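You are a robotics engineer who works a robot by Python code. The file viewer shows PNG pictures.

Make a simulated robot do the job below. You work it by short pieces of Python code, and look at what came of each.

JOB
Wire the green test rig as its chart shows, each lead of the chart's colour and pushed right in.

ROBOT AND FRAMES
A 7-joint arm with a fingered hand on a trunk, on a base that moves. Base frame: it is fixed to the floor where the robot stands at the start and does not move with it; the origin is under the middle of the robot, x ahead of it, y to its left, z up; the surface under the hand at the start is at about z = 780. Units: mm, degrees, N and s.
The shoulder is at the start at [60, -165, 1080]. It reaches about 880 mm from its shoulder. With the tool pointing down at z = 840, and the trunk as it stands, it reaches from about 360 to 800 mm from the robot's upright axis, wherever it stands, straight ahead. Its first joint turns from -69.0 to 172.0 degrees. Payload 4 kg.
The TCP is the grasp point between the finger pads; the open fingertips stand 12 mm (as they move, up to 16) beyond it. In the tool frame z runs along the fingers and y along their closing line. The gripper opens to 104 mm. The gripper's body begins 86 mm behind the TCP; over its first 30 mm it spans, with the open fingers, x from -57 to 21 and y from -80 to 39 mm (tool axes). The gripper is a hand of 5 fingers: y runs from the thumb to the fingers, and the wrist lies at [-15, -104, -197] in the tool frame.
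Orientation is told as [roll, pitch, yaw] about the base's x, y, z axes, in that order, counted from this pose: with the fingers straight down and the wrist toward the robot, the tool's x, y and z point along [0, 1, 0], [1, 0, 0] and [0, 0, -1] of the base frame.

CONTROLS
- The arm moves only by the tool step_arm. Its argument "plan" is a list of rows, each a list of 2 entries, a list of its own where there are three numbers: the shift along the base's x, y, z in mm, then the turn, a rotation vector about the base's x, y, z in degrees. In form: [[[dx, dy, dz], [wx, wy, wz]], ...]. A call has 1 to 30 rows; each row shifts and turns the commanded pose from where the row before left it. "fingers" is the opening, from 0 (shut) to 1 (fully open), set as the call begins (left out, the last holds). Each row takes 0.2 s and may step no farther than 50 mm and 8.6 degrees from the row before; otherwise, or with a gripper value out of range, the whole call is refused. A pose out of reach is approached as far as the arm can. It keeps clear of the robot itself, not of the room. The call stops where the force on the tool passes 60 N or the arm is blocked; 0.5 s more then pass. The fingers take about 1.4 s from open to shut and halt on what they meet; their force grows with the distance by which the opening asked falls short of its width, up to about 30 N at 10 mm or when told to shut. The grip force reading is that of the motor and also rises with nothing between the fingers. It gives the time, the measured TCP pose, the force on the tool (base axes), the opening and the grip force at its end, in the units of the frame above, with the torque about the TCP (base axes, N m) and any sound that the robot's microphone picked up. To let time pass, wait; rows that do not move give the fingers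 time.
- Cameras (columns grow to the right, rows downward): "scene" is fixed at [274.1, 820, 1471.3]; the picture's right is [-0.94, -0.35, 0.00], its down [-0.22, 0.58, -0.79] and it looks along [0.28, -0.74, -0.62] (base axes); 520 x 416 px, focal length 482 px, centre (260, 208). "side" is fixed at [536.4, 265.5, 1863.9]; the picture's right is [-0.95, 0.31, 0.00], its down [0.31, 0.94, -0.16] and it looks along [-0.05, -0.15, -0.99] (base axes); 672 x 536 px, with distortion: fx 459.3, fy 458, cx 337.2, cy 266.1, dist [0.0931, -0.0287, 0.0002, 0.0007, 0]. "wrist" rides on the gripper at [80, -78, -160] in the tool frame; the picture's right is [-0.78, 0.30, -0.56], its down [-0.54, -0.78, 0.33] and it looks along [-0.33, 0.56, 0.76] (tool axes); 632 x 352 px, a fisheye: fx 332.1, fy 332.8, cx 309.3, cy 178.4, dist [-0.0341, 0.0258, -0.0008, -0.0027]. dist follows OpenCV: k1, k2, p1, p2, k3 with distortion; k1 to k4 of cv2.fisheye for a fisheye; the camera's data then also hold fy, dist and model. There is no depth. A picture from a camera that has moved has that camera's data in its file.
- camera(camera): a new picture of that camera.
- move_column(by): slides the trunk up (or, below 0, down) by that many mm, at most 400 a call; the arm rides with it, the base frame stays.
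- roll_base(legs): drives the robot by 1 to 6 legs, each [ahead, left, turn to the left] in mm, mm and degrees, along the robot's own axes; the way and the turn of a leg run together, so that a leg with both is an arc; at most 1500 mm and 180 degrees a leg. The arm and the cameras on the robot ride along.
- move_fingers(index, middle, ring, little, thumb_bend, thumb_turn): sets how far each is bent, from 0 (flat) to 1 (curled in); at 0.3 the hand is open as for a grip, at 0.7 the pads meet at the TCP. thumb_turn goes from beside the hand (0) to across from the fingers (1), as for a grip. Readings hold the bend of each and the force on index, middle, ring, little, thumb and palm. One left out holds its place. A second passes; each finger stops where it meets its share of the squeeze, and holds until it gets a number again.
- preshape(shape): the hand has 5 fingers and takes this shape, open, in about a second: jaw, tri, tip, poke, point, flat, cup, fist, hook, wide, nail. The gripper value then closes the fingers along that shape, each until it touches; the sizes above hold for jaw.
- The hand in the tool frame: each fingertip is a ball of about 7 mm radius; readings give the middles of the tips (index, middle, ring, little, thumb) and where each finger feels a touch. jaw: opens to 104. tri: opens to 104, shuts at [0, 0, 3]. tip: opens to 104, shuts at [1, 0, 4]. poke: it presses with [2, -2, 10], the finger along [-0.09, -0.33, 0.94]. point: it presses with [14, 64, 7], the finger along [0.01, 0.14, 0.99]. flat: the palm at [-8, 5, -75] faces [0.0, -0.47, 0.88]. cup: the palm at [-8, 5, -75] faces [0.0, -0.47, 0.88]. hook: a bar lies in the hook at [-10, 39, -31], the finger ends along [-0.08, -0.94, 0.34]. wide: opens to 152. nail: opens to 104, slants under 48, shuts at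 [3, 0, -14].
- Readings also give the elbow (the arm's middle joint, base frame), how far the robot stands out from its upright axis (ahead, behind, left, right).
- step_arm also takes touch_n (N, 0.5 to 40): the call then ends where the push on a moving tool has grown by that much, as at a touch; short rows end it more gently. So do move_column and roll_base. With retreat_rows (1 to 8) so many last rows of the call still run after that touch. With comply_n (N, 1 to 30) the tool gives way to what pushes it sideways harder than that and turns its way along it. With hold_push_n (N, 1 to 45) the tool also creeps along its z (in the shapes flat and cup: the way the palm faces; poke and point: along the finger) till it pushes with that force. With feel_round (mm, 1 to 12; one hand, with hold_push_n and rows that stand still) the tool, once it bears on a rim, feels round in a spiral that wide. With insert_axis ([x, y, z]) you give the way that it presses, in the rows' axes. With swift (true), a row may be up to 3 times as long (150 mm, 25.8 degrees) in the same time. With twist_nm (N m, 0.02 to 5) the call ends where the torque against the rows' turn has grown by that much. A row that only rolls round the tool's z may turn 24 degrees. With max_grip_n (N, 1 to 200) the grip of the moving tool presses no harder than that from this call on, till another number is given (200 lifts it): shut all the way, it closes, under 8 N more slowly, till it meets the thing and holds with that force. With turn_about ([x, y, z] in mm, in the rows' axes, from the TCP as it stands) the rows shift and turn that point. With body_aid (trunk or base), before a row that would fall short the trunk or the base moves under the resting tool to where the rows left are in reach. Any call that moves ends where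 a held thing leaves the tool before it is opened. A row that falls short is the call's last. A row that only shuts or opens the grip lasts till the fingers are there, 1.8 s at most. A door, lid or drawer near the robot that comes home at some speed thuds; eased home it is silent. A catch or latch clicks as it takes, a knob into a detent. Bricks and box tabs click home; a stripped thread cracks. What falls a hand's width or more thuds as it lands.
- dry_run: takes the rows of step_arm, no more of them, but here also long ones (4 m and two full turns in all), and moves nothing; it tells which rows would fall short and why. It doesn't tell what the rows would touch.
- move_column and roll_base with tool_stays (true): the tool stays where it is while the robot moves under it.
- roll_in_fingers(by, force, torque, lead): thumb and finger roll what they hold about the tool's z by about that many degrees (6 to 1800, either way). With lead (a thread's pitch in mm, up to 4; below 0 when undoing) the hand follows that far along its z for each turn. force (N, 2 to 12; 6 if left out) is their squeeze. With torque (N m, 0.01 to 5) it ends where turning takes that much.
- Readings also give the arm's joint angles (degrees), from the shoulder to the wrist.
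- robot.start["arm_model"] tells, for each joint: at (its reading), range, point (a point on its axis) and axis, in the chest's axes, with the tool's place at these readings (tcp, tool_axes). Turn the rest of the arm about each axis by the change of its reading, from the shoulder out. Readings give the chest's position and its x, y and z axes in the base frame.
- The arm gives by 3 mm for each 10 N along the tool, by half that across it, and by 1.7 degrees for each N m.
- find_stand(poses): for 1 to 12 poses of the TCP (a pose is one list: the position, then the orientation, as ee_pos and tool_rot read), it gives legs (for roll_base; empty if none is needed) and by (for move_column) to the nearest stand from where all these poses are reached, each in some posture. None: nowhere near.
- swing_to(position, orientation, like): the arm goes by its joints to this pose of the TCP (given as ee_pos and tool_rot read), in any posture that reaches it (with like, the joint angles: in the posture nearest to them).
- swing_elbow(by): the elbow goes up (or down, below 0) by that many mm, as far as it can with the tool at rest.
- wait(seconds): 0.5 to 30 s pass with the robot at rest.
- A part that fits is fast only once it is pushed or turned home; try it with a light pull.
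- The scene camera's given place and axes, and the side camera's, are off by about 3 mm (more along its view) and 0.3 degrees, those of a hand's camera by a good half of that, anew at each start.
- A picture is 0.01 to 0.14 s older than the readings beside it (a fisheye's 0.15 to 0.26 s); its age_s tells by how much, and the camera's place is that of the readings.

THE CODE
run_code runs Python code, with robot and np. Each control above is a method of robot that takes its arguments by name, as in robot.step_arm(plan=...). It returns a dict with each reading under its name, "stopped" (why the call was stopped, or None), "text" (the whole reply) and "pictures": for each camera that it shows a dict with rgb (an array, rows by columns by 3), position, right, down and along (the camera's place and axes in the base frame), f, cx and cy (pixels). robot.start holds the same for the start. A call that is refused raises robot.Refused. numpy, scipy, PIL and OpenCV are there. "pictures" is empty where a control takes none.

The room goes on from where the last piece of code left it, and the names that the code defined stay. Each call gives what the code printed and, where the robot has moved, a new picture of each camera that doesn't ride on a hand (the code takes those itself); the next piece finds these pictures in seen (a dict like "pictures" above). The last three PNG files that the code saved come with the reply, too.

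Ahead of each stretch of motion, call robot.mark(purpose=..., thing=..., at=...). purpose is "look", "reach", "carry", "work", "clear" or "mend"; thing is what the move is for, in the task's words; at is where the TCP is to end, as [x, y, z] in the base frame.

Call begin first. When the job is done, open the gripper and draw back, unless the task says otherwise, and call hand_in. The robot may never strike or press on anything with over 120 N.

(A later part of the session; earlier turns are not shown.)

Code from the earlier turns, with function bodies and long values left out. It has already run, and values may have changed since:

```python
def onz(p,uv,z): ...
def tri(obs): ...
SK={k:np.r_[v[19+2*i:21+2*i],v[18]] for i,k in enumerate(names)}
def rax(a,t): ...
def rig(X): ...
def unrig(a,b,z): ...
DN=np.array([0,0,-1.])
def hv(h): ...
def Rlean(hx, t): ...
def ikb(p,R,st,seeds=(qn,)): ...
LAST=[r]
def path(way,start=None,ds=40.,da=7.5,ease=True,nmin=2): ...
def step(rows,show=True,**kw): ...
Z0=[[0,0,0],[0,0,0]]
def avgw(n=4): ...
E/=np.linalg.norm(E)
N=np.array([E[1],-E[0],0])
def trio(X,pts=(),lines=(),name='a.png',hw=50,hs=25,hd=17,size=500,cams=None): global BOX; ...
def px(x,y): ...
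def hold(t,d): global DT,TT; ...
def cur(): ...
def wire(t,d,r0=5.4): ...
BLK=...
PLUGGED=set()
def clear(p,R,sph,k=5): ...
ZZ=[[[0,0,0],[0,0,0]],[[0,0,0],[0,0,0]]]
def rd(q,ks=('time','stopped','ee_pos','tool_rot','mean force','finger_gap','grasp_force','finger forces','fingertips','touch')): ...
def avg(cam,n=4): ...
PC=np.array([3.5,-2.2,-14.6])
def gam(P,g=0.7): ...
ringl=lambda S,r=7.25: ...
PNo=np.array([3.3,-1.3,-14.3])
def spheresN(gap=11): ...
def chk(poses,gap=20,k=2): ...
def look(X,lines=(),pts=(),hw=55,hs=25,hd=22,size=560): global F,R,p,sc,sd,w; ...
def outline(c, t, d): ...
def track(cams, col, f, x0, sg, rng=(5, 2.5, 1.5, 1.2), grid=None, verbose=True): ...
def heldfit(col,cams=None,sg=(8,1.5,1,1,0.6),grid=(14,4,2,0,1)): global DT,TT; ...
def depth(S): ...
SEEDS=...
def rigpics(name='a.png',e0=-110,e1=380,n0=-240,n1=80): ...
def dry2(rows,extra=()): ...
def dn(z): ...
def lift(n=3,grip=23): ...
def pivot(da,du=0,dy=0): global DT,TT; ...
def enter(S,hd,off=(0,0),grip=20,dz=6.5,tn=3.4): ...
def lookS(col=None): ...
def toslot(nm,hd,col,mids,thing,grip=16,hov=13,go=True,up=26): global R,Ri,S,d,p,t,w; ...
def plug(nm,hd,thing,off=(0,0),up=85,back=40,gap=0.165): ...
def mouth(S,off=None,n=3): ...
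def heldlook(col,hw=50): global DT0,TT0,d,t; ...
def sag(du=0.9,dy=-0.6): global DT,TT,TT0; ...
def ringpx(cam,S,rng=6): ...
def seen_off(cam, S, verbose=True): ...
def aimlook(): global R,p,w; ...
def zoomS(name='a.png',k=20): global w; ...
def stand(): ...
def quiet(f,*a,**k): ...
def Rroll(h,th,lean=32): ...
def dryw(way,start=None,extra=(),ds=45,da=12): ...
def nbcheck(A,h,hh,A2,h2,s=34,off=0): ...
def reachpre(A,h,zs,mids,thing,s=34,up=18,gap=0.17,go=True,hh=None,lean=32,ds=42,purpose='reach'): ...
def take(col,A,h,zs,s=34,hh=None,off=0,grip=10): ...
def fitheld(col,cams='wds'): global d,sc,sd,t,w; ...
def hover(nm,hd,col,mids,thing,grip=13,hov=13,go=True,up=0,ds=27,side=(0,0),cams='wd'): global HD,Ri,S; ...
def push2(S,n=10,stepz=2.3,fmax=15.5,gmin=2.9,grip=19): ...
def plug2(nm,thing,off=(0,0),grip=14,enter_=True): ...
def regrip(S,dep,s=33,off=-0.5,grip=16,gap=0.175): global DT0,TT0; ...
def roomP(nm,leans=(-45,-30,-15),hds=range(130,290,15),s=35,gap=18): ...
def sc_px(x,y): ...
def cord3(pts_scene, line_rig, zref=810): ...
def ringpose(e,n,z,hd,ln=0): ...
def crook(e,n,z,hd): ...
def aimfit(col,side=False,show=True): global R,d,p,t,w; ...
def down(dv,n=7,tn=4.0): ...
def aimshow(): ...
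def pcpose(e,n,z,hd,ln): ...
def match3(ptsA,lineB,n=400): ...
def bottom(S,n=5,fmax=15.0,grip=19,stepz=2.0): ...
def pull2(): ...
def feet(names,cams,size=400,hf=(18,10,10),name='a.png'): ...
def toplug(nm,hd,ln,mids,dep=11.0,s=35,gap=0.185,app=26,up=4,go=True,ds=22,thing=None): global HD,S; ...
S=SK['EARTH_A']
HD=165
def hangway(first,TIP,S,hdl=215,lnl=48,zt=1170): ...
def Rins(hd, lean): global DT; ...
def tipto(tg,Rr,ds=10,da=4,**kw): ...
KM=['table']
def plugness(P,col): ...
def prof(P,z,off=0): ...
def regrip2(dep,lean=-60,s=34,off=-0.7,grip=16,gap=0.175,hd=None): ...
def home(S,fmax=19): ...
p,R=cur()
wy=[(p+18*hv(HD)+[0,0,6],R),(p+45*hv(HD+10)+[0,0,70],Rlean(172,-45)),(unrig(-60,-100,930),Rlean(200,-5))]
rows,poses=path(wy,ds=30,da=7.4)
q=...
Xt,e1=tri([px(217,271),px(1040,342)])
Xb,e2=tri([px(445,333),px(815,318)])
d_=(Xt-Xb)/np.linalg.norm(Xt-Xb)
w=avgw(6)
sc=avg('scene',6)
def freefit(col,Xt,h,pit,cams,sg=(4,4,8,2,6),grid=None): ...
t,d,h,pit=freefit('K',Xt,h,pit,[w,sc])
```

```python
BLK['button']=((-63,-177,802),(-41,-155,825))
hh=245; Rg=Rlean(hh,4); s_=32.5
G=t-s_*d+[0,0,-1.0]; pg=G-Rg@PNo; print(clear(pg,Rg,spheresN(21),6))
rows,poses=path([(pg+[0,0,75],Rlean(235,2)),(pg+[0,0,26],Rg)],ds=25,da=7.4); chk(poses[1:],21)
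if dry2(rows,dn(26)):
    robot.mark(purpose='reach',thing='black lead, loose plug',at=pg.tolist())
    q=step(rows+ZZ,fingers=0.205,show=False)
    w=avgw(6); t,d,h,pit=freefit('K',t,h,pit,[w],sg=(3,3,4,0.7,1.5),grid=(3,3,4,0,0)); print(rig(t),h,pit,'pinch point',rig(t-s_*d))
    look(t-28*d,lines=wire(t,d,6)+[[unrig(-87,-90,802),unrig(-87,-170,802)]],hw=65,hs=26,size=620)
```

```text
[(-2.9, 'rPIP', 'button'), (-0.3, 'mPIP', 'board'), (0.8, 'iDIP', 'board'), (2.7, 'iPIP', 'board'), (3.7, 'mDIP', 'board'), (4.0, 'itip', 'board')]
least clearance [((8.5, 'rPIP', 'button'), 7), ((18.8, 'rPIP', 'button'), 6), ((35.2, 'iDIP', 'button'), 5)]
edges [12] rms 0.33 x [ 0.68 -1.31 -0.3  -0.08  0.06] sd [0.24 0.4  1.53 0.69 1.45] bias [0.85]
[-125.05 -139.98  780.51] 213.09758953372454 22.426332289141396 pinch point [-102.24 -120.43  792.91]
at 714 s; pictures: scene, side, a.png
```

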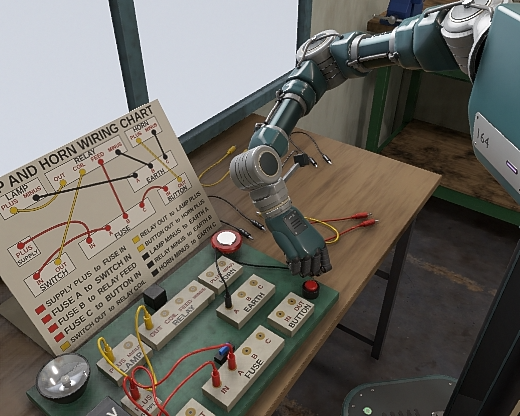

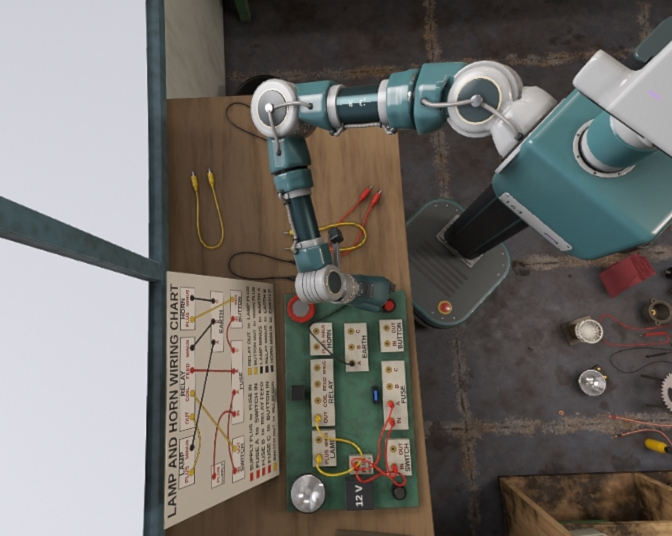

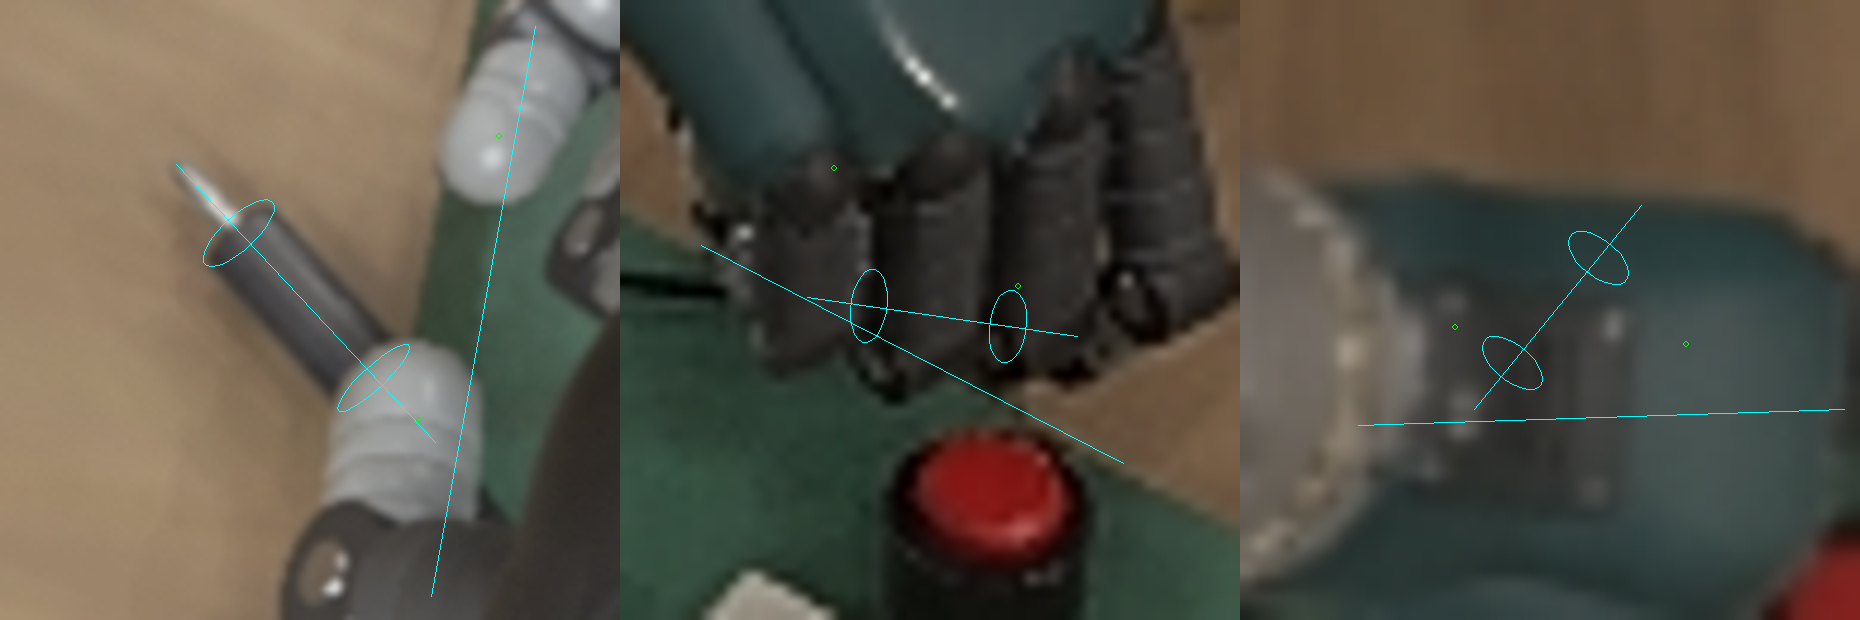

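```python
hh=241; Rg=Rlean(hh,0)
G=t-32.0*d+[0,0,-1.0]+1.3*hv(hh+90); pg=G-Rg@PNo
rows=path([(pg+[0,0,12],Rg),(pg,Rg)],ds=4.5,da=3,ease=False)[0]
q=step(rows+ZZ,touch_n=3,show=False); rd(q,('stopped','mean force','finger forces','touch')); p,R=cur(); print(p-pg)
if not q['stopped']:
    q=step([Z0]*4,fingers=0.0,max_grip_n=10,show=False); rd(q,('mean force','finger_gap','grasp_force','finger forces','fingertips','touch'))
p,R=cur(); look(p+R@PC+12*hv(hh),hw=65,hs=26,size=620)
```

```text
stopped stopped in row 6: the force on the tool changed by as much as was asked; the commanded pose now lies on the row's line, as far along as the tool got; mean force None; finger forces [2.2, 0.0, 0.1, 0.0, 0.0, 0.0]; touch [[-4.5, 34.7, -17.0], None, None, None, None]
[ 1.18  0.66 11.06]
at 715 s; pictures: scene, side, a.png
```

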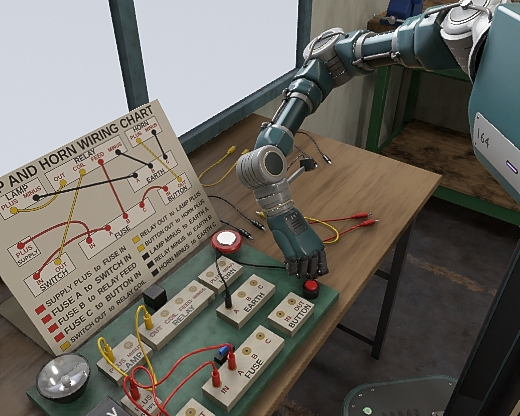

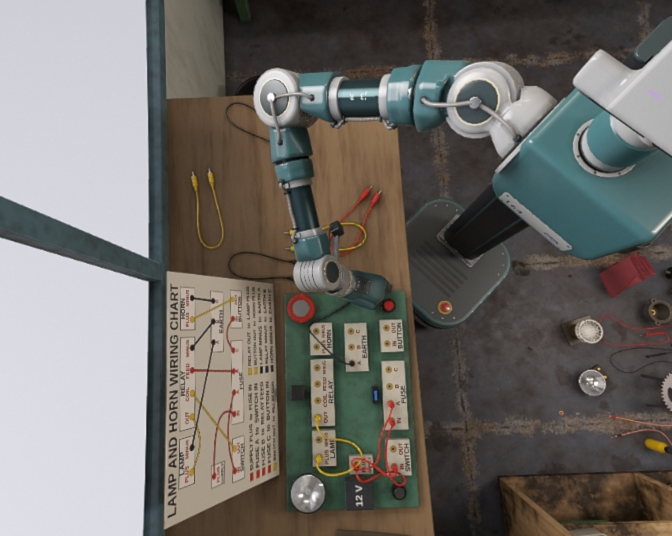

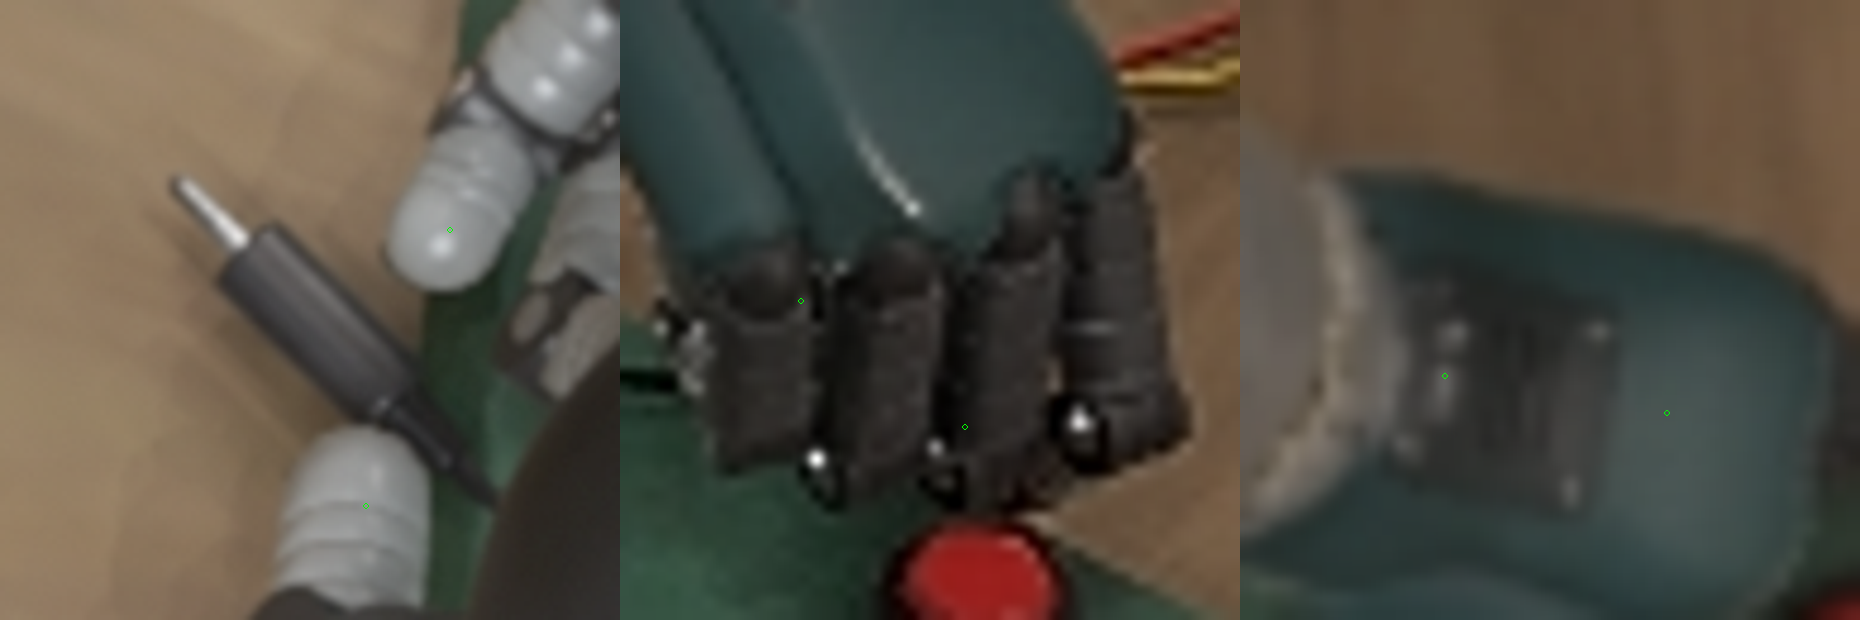

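```python
_sN=spheresN
def spheresN(gap=11):
    s_=_sN(gap); o=(gap-7)/2; s_['iDIP']=([3.5,26+o,-20.5],8.5); return s_
hh=243; Rg=Rlean(hh,0)
G=t-28.3*d+[0,0,-0.8]+0.5*hv(hh+90); pg=G-Rg@PNo; print(clear(pg,Rg,spheresN(21),4))
p,R=cur(); rows=path([(np.r_[pg[:2],p[2]-1.5],Rg),(pg,Rg)],ds=3,da=3,ease=False)[0]
q=step(rows+ZZ,touch_n=3,show=False); rd(q,('stopped','mean force','finger forces','touch')); p,R=cur(); print(p-pg)
if not q['stopped']:
    q=step([Z0]*4,fingers=0.0,max_grip_n=10,show=False); rd(q,('mean force','finger_gap','grasp_force','finger forces','fingertips','touch'))
p,R=cur(); look(p+R@PC+12*hv(hh),hw=65,hs=26,size=620)
```

```text
[(-1.2, 'rPIP', 'button'), (-0.8, 'mPIP', 'board'), (2.7, 'itip', 'table'), (3.2, 'ttip', 'table')]
stopped stopped in row 8: the force on the tool changed by as much as was asked; the commanded pose now lies on the row's line, as far along as the tool got; mean force None; finger forces [0.0, 1.6, 0.0, 0.0, 0.0, 0.0]; touch [None, [-11.8, 32.9, -21.7], None, None, None]
[-0.51  0.41  3.24]
at 717 s; pictures: scene, side, a.png
```

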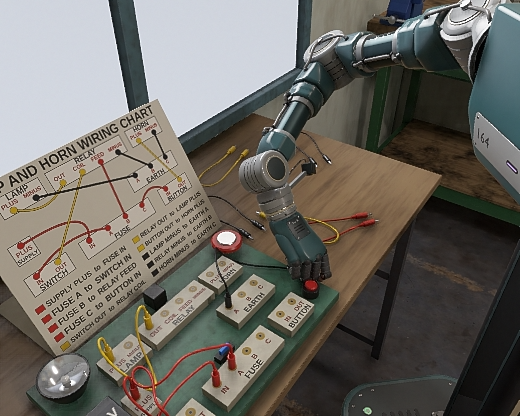

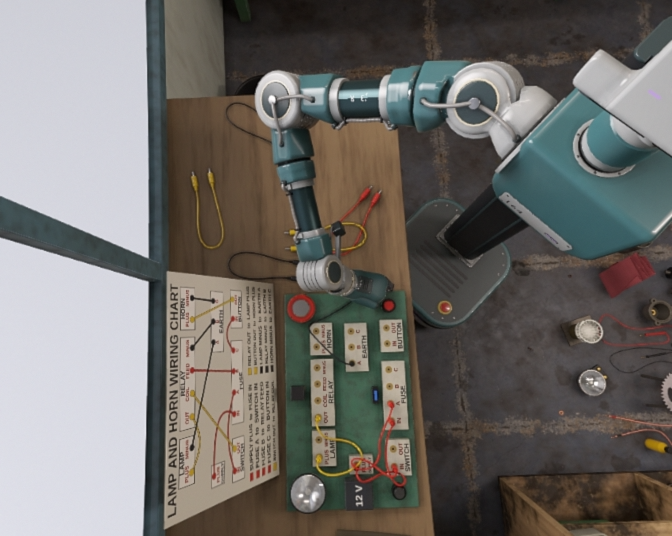

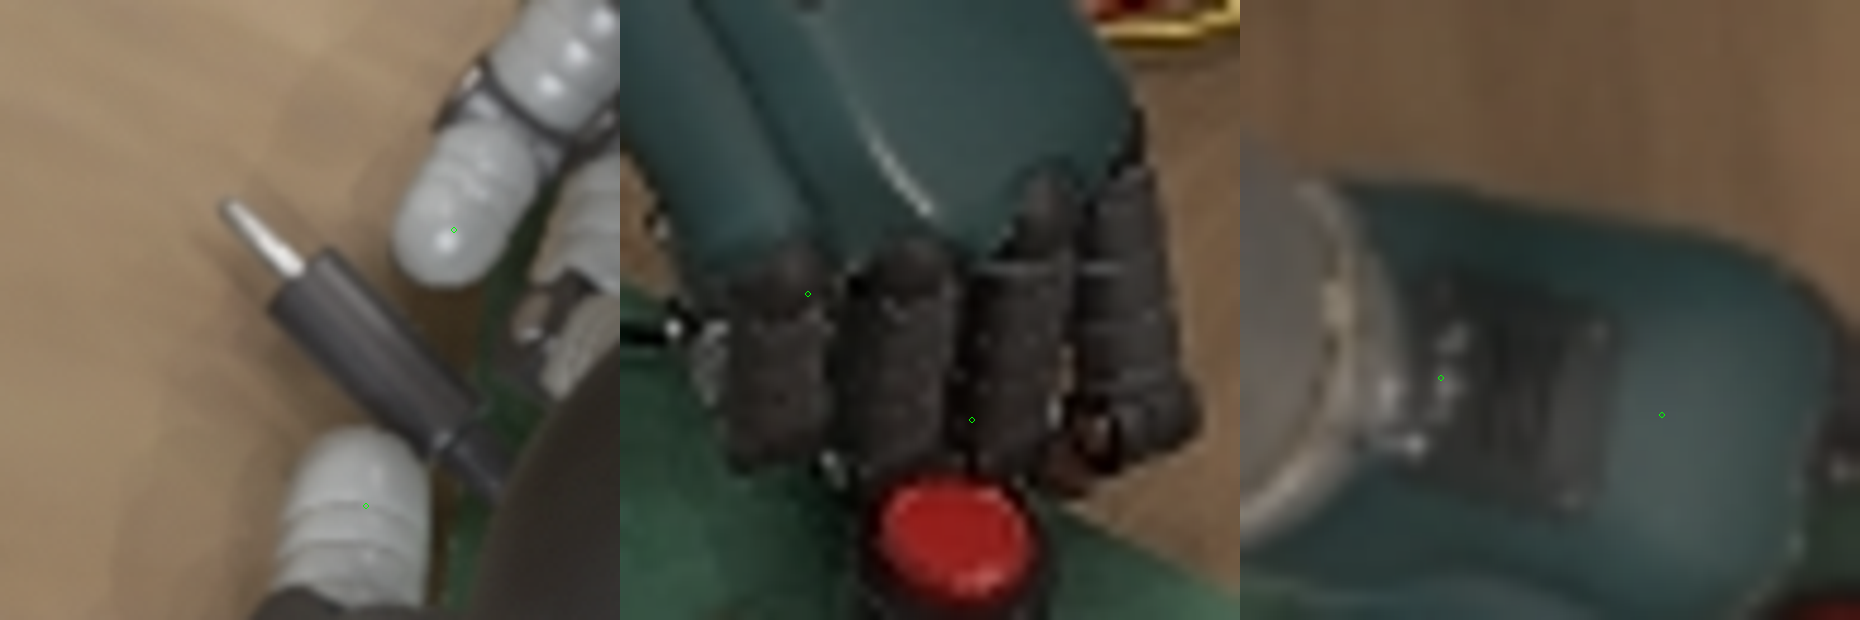

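```python
p,R=cur(); G0=p+R@PNo
for sgn in (1,-1):
    Rr=rax(hv(hh),np.radians(4.5*sgn))@R
    if (Rr@[0,1,0])[2]>0.02: break
pg=G0+[0,0,-2.4]-Rr@PNo; rows=path([(pg,Rr)],ds=2,da=2.5,ease=False)[0]
q=step(rows+[Z0],show=False); rd(q,('wrist_force','finger forces','touch'))
q=step([Z0]*4,fingers=0.0,max_grip_n=10,show=False); rd(q,('mean force','finger_gap','grasp_force','finger forces','fingertips','touch'))
p,R=cur(); look(p+R@PC+12*hv(hh),hw=65,hs=26,size=620)
```

```text
wrist_force [-0.2, -0.5, 1.6]; finger forces [0.0, 1.5, 0.0, 0.1, 0.1, 0.0]; touch [None, [-11.8, 16.6, -23.4], None, None, None]
mean force [-0.29, -0.65, 1.49]; finger_gap 7.6; grasp_force 10.2; finger forces [8.0, 0.6, 0.0, 0.0, 8.3, 0.1]; fingertips [[4.5, 8.7, -14.3], [-7.9, -2.3, -57.3], [-25.3, -5.7, -63.7], [-36.8, -5.2, -69.5], [2.5, -13.5, -16.3]]; touch [[3.7, 4.8, -13.1], [-9.4, 26.5, -24.3], None, None, [2.0, -8.2, -14.5]]
at 720 s; pictures: scene, side, a.png
```

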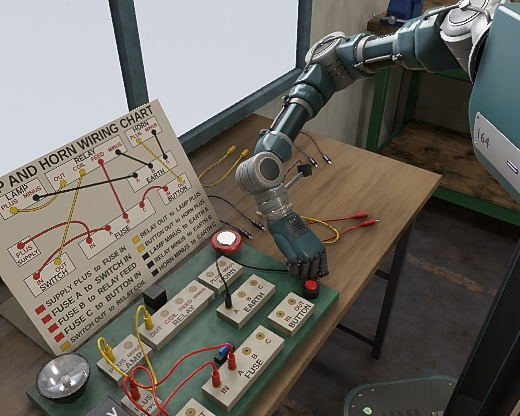

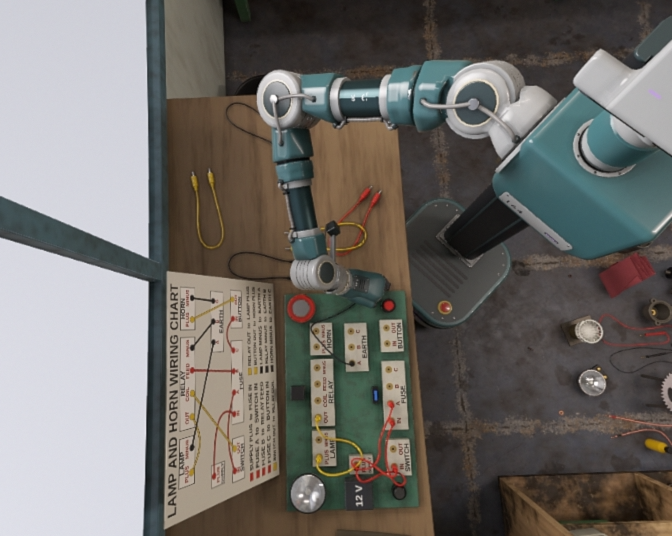

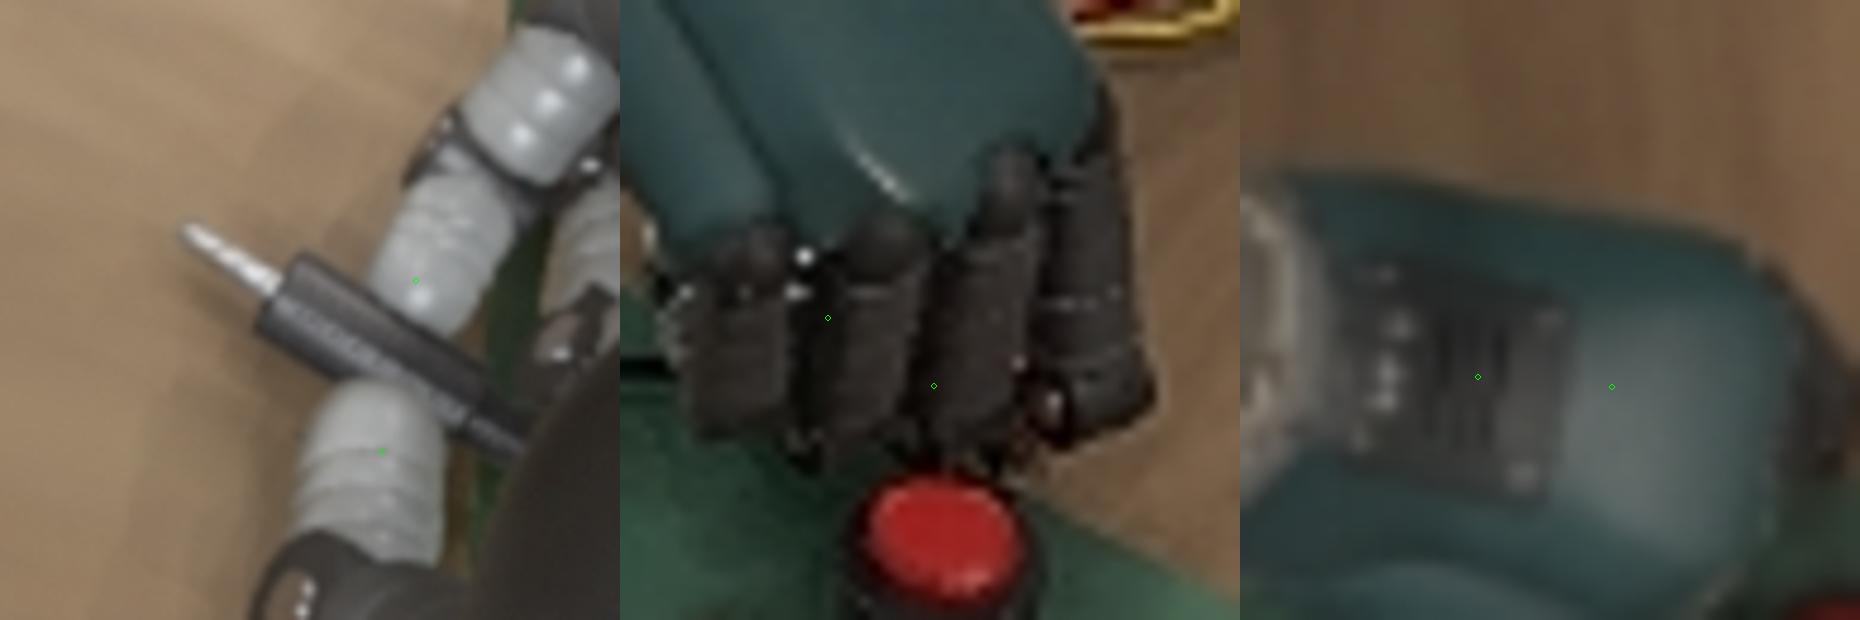

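```python
a_=np.radians(24); DT0=np.array([np.cos(a_),-0.03,np.sin(a_)]); DT0/=np.linalg.norm(DT0); TT0=PC+28*DT0+1.5*np.cross(DT0,[0,1,0]); TT,DT=TT0.copy(),DT0.copy()
S=SK['LAMP_MINUS']
for hd in (225,235,245,252):
    for ln in (-58,-66,-72):
        Rr=Rins(hd,ln); pp=S-[0,0,13.4]-Rr@TT; print(hd,ln,clear(pp,Rr,spheresN(7),3),'%.0f'%ikb(pp,Rr,stand(),SEEDS)[1])
HD=243; Ri=Rins(HD,-57); ph=S+[0,0,30]-Ri@TT
p,R=cur()
wy=[(p+[0,0,45]-6*E,R),(unrig(-70,-135,915),Rlean(240,0)),(unrig(70,-150,985),Rlean(238,-12)),(unrig(215,-105,975),Rlean(238,-38)),(ph+[0,0,45]-12*N,Rlean(242,-54)),(ph,Ri)]
rows,poses=path(wy,ds=30,da=7); chk(poses[3:],7); print(len(rows),dry2(rows,dn(43)))
```

```text
225 -58 [(1.4, 'cam', 'HORN'), (2.6, 'tMCP', 'RELAY_OUT'), (4.4, 'tbase', 'RELAY_OUT')] 52
225 -66 [(-23.0, 'cam', 'HORN'), (-5.6, 'cam', 'board'), (-0.6, 'tMCP', 'RELAY_OUT')] 53
225 -72 [(-24.0, 'cam', 'board'), (-23.8, 'cam', 'HORN'), (-2.2, 'cam', 'table')] 53
235 -58 [(2.5, 'cam', 'HORN'), (7.0, 'ttip', 'LAMP'), (7.3, 'tbase', 'RELAY_OUT')] 50
235 -66 [(-17.4, 'cam', 'HORN'), (-5.6, 'cam', 'board'), (3.4, 'cam', 'RELAY')] 51
235 -72 [(-24.0, 'cam', 'board'), (-17.5, 'cam', 'HORN'), (-2.2, 'cam', 'table')] 50
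245 -58 [(7.0, 'ttip', 'LAMP'), (7.9, 'itip', 'LAMP'), (10.2, 'iDIP', 'LAMP')] 47
245 -66 [(-5.6, 'cam', 'board'), (4.7, 'mtip', 'RELAY_OUT'), (7.1, 'ttip', 'LAMP')] 48
245 -72 [(-24.0, 'cam', 'board'), (-2.2, 'cam', 'table'), (-0.6, 'mtip', 'RELAY_OUT')] 49
252 -58 [(7.0, 'ttip', 'LAMP'), (7.9, 'itip', 'LAMP'), (10.2, 'iDIP', 'LAMP')] 43
252 -66 [(-5.0, 'cam', 'board'), (1.7, 'drum', 'chart'), (4.3, 'mtip', 'RELAY_OUT')] 45
252 -72 [(-19.2, 'cam', 'board'), (-6.9, 'drum', 'chart'), (-2.2, 'cam', 'table')] 45
least clearance [((24.0, 'itip', 'LAMP_PLUS'), 20), ((31.2, 'itip', 'LAMP_PLUS'), 19), ((47.5, 'iDIP', 'button'), 0)]
23 True
at 720 s; pictures: scene, side
```

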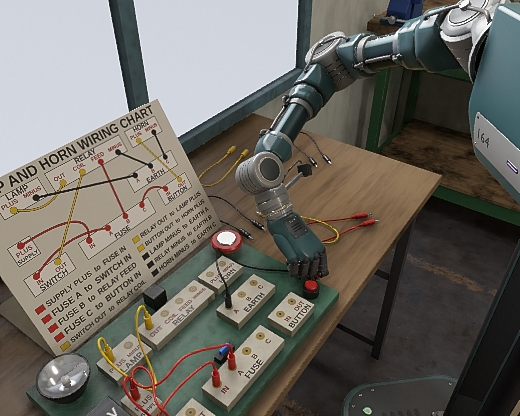

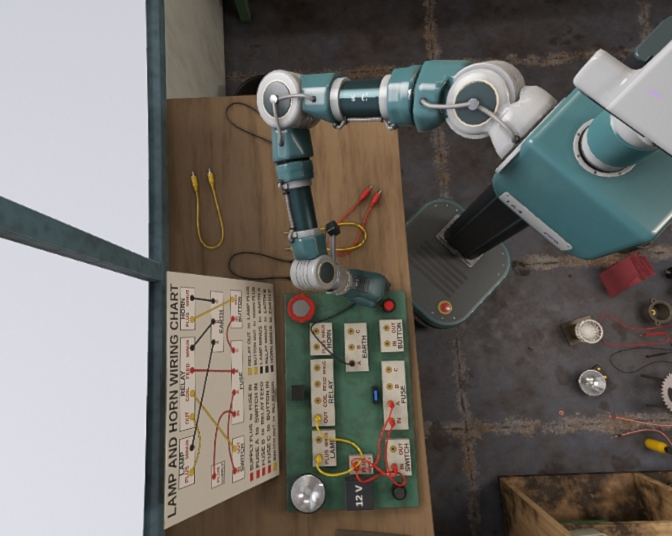

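```python
robot.mark(purpose='carry',thing='black lead to LAMP MINUS',at=(S-[0,0,13.4]-Ri@TT).tolist())
q=step(rows+ZZ,max_grip_n=12,show=False); rd(q,('time','stopped','mean force','finger_gap','finger forces','touch'))
KM[0]='bright'
w=avgw(5); sc=avg('scene',5); sd=avg('side',6)
t,d=heldfit('K',cams=[w],sg=(15,2.5,2.0,1.5,0.8),grid=(20,6,3,0,1)); print(t-S,d)
p,R=cur(); F=[p+R@np.array(f) for f in LAST[0]['fingertips']]
trio(t-15*d,lines=wire(t,d,6)+[ringl(S)],pts=[F[0],F[4]],hw=75,hs=28,hd=18,size=640,cams=(gam(w,0.7),gam(sc,0.75),gam(sd,0.8)))
rigpics('b.png')
```

```text
time 725.4; stopped None; mean force [0.09, -0.49, -0.54]; finger_gap 6.2; finger forces [10.8, 0.1, 0.1, 0.1, 10.9, 0.0]; touch [[4.6, 6.0, -12.8], None, None, None, [2.3, -7.6, -14.9]]
edges [15] rms 0.49 x [-8.49  0.89  1.79 -0.23  0.18] sd [4.24 2.12 0.25 1.13 0.53] bias [0.57]
held: TT [31.69 -2.44 -5.48] a 15.5 b -0.8
[-2.46 -4.08 28.83] [-0.15 -0.26 -0.95]
at 731 s; pictures: scene, side, a.png, b.png
```

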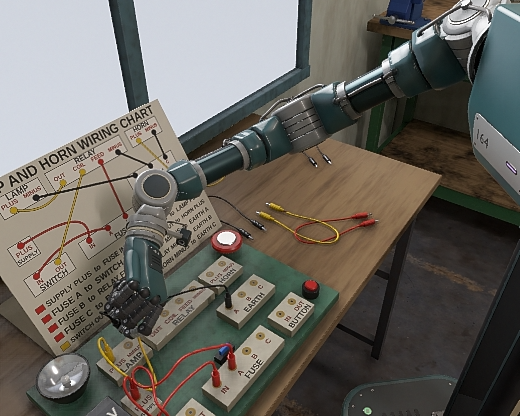

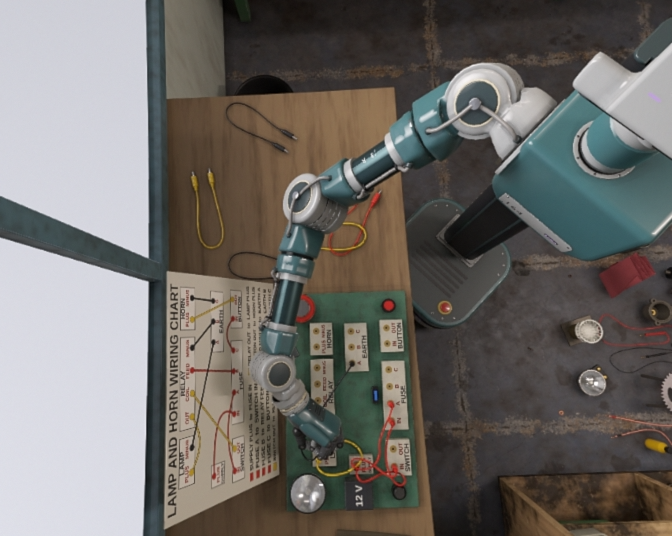

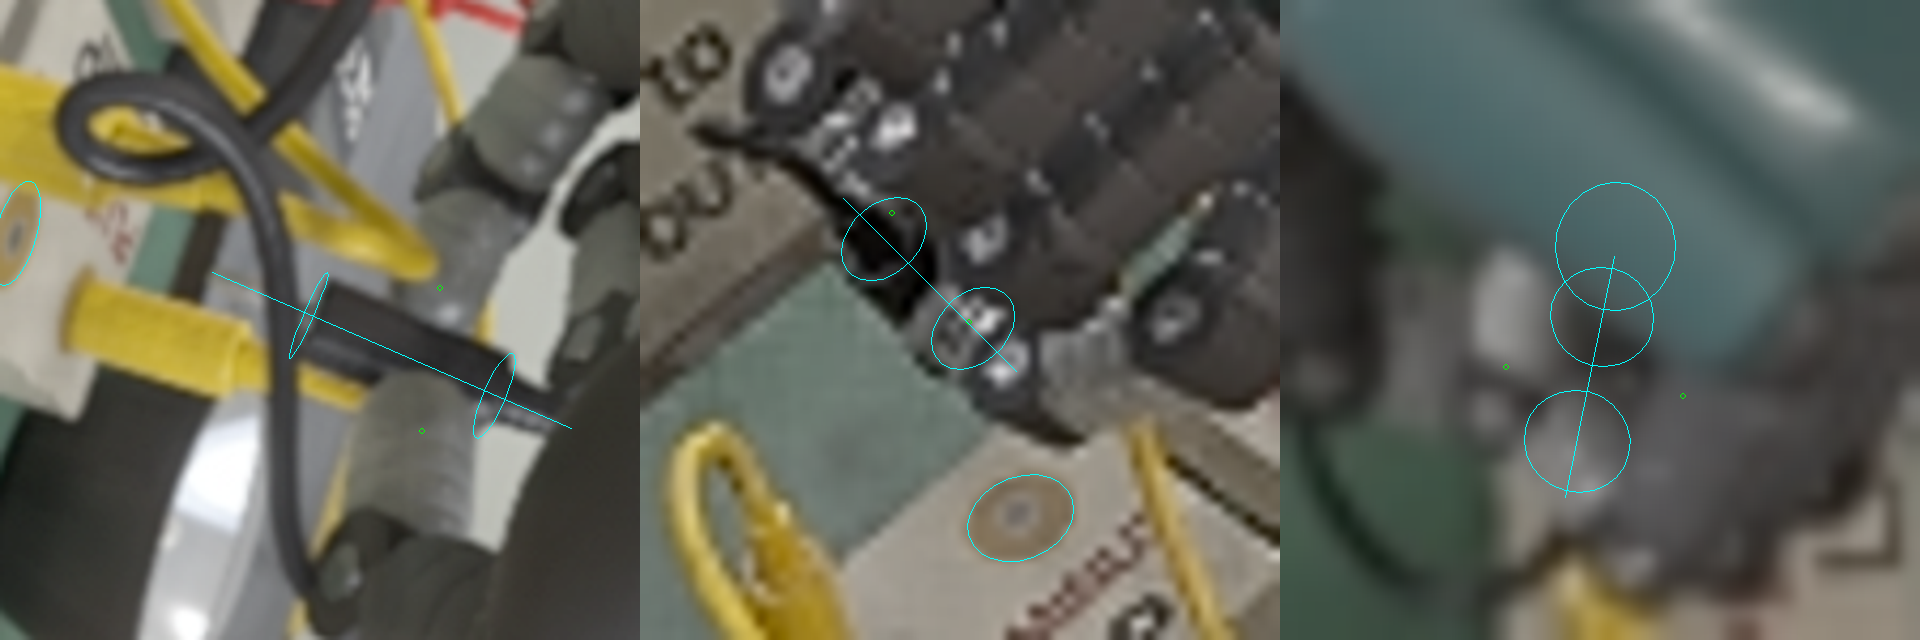

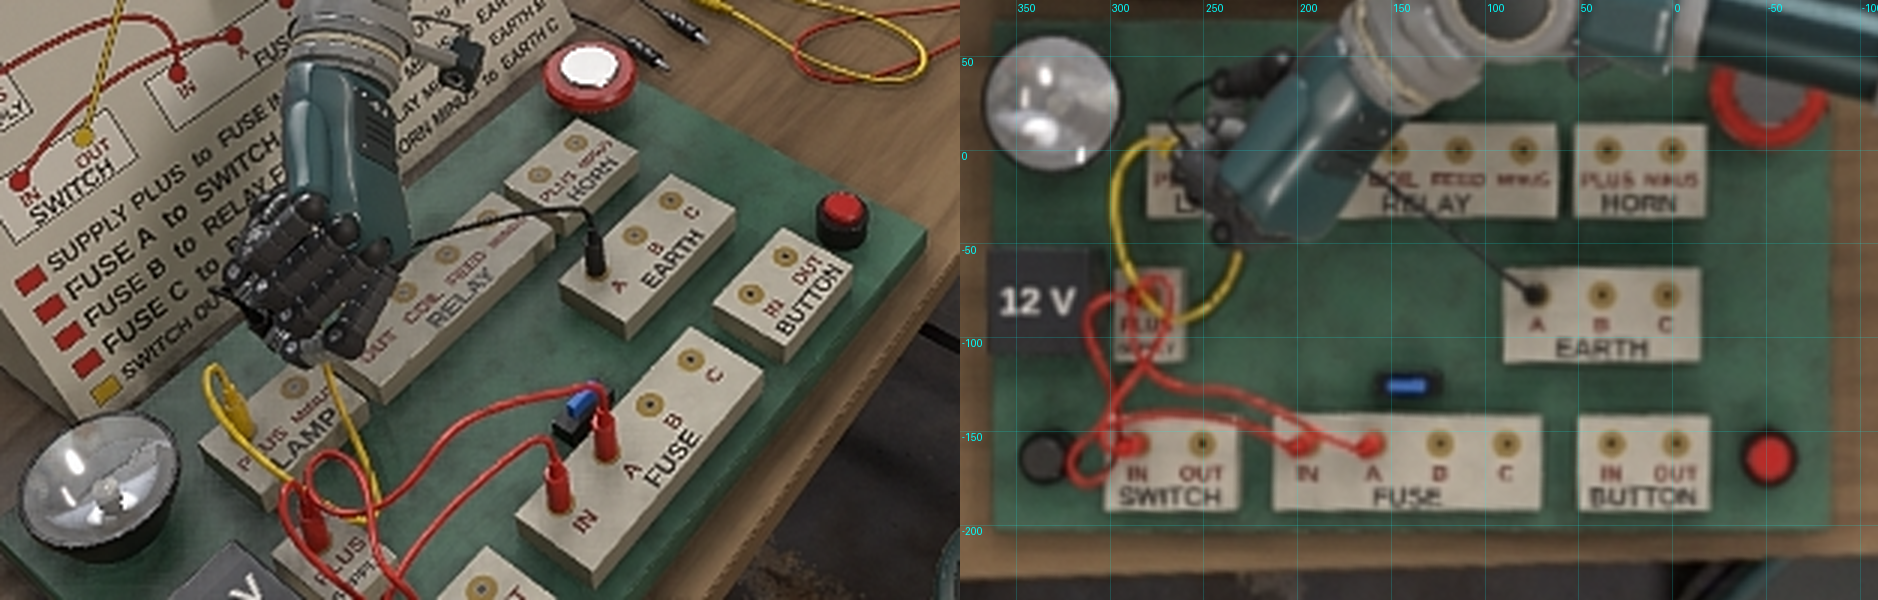

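```python
sc=avg('scene',12); w=avgw(8)
t,d=heldfit('K',cams=[w,sc],sg=(15,2.5,2.0,1.5,0.8),grid=(20,6,3,0,1)); print(t-S,d)
def sil(cam,t,d):
    X,O_=outline(cam['position'],t,d); return [X[:9],X[9:13],X[16:25],X[25:29]]
trio(t-30*d,lines=sil(sc,t,d)+[[t,t-53*d]],hw=50,hs=17,size=800,cams=(gam(w,0.6),gam(sc,0.6)))
```

```text
edges [14, 13] rms 0.47 x [-9.31  0.88  1.97  1.22  0.04] sd [1.76 0.97 0.21 0.41 0.21] bias [ 0.54 -0.63]
held: TT [31.39 -2.58 -4.51] a 14.7 b -0.8
[-1.89 -3.29 28.55] [-0.16 -0.27 -0.95]
at 736 s; pictures: a.png
```

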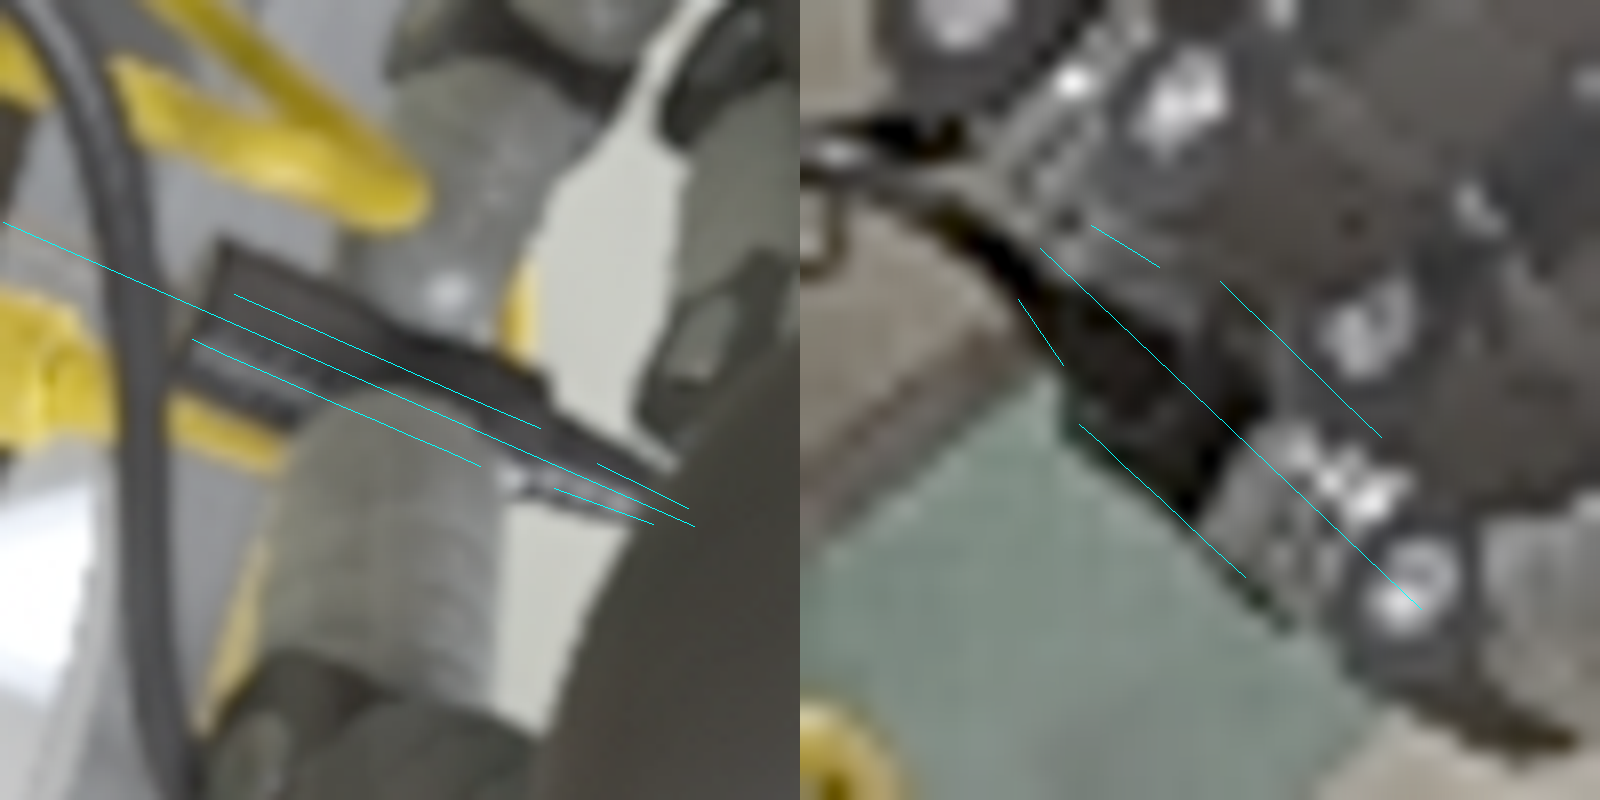

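```python
TT0,DT0=TT.copy(),DT.copy()
HD=244; Ri=Rins(HD,-62); print(clear(S-[0,0,7]-Ri@TT,Ri,spheresN(7),3))
q=tipto(S+[0,0,6],Ri); rd(q,('mean force','finger_gap','finger forces','touch'))
def aim2(col,cams='ws',sg=(8,1.5,1.5,0.8,0.6),grid=(10,3,2,0,1),show=True):
    global w,sc,sd,t,d,p,R
    p,R=cur(); w=avgw(8); sc=avg('scene',10); sd=avg('side',8)
    t,d=heldfit(col,cams=[{'w':w,'d':sd,'s':sc}[c] for c in cams],sg=sg,grid=grid)
    uv,s_=ringpx(w,S); c=w['position']; al=(S-c)*[1,1,0]; al/=np.linalg.norm(al); lat=np.cross(al,[0,0,1]); Sr=onz(w,uv,S[2])[0]
    r_=(Sr-c)*[1,1,0]; r_/=np.linalg.norm(r_); side_=(t-c)@np.cross(r_,[0,0,1])
    print('ring seen: side %.1f along %.1f score %.2f | tip-S %s | side as seen %.1f, along by model %.1f | tilt %.0f'%((Sr-S)@lat,(Sr-S)@al,s_,t-S,side_,(t-S)@al,np.degrees(np.arccos(-d[2]))))
    if show: trio(S+[0,0,18],lines=[[t,t-53*d],ringl(S)]+wire(t,d,6)[1:],pts=[S],hw=50,hs=22,hd=16,size=640,cams=(gam(w,0.65),gam(sc,0.65),gam(sd,0.75)))
    return lat,al,side_,(t-S)@al
lat,al,sd_,am_=aim2('K')
```

```text
[(14.4, 'tbase', 'RELAY_OUT'), (14.8, 'mtip', 'RELAY_OUT'), (15.0, 'ttip', 'LAMP')]
mean force [-0.55, -0.23, -0.48]; finger_gap 5.9; finger forces [11.2, 0.1, 0.0, 0.1, 10.0, 0.1]; touch [[3.0, 4.7, -9.2], None, None, None, [2.9, -5.8, -13.2]]
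edges [16, 16] rms 0.38 x [-1.33  0.23  0.31  0.61  0.17] sd [1.38 0.77 0.15 0.33 0.18] bias [ 0.53 -0.  ]
held: TT [31.71 -2.29 -4.51] a 13.4 b -0.6
ring seen: side 0.9 along 1.4 score 0.10 | tip-S [0.43 0.38 5.26] | side as seen -0.4, along by model 0.4 | tilt 15
at 744 s; pictures: scene, side, a.png
```

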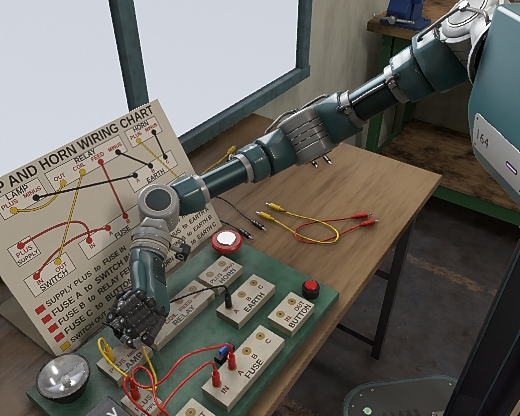

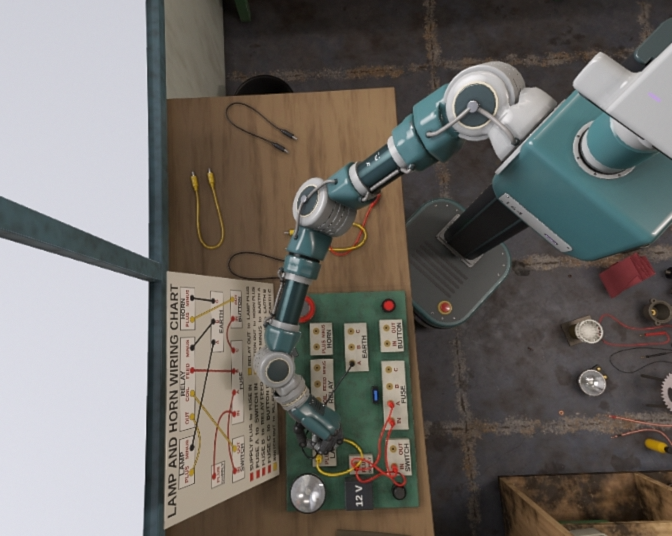

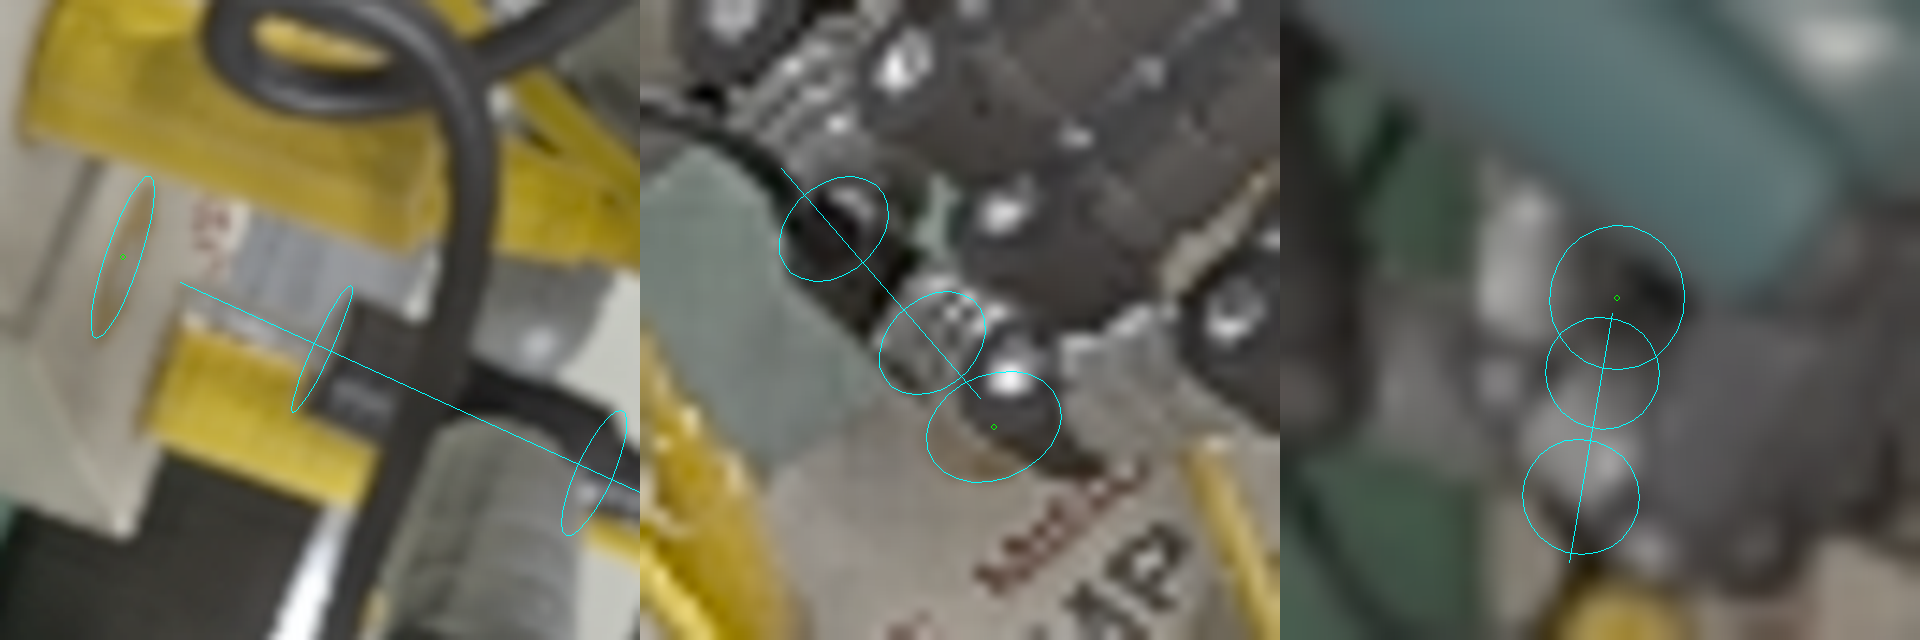

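```python
robot.mark(purpose='work',thing='black lead plug into LAMP MINUS',at=(S-[0,0,13.4]-cur()[1]@TT).tolist())
dv=0.3*lat-0.3*al
q=step([[(dv+[0,0,-2.6]).tolist(),[0,0,0]]]+dn(0.9)*8+ZZ,touch_n=2.6,show=False); rd(q,('stopped','mean force','wrist_force','finger_gap','finger forces')); print('depth %.1f'%depth(S))
zoomS()
```

```text
stopped stopped in row 9: the force on the tool changed by as much as was asked; the commanded pose now lies on the row's line, as far along as the tool got; mean force None; wrist_force [0.9, -0.4, 0.6]; finger_gap 5.9; finger forces [11.0, 0.1, 0.0, 0.0, 11.3, 0.1]
depth 1.9
at 746 s; pictures: scene, side, a.png
```

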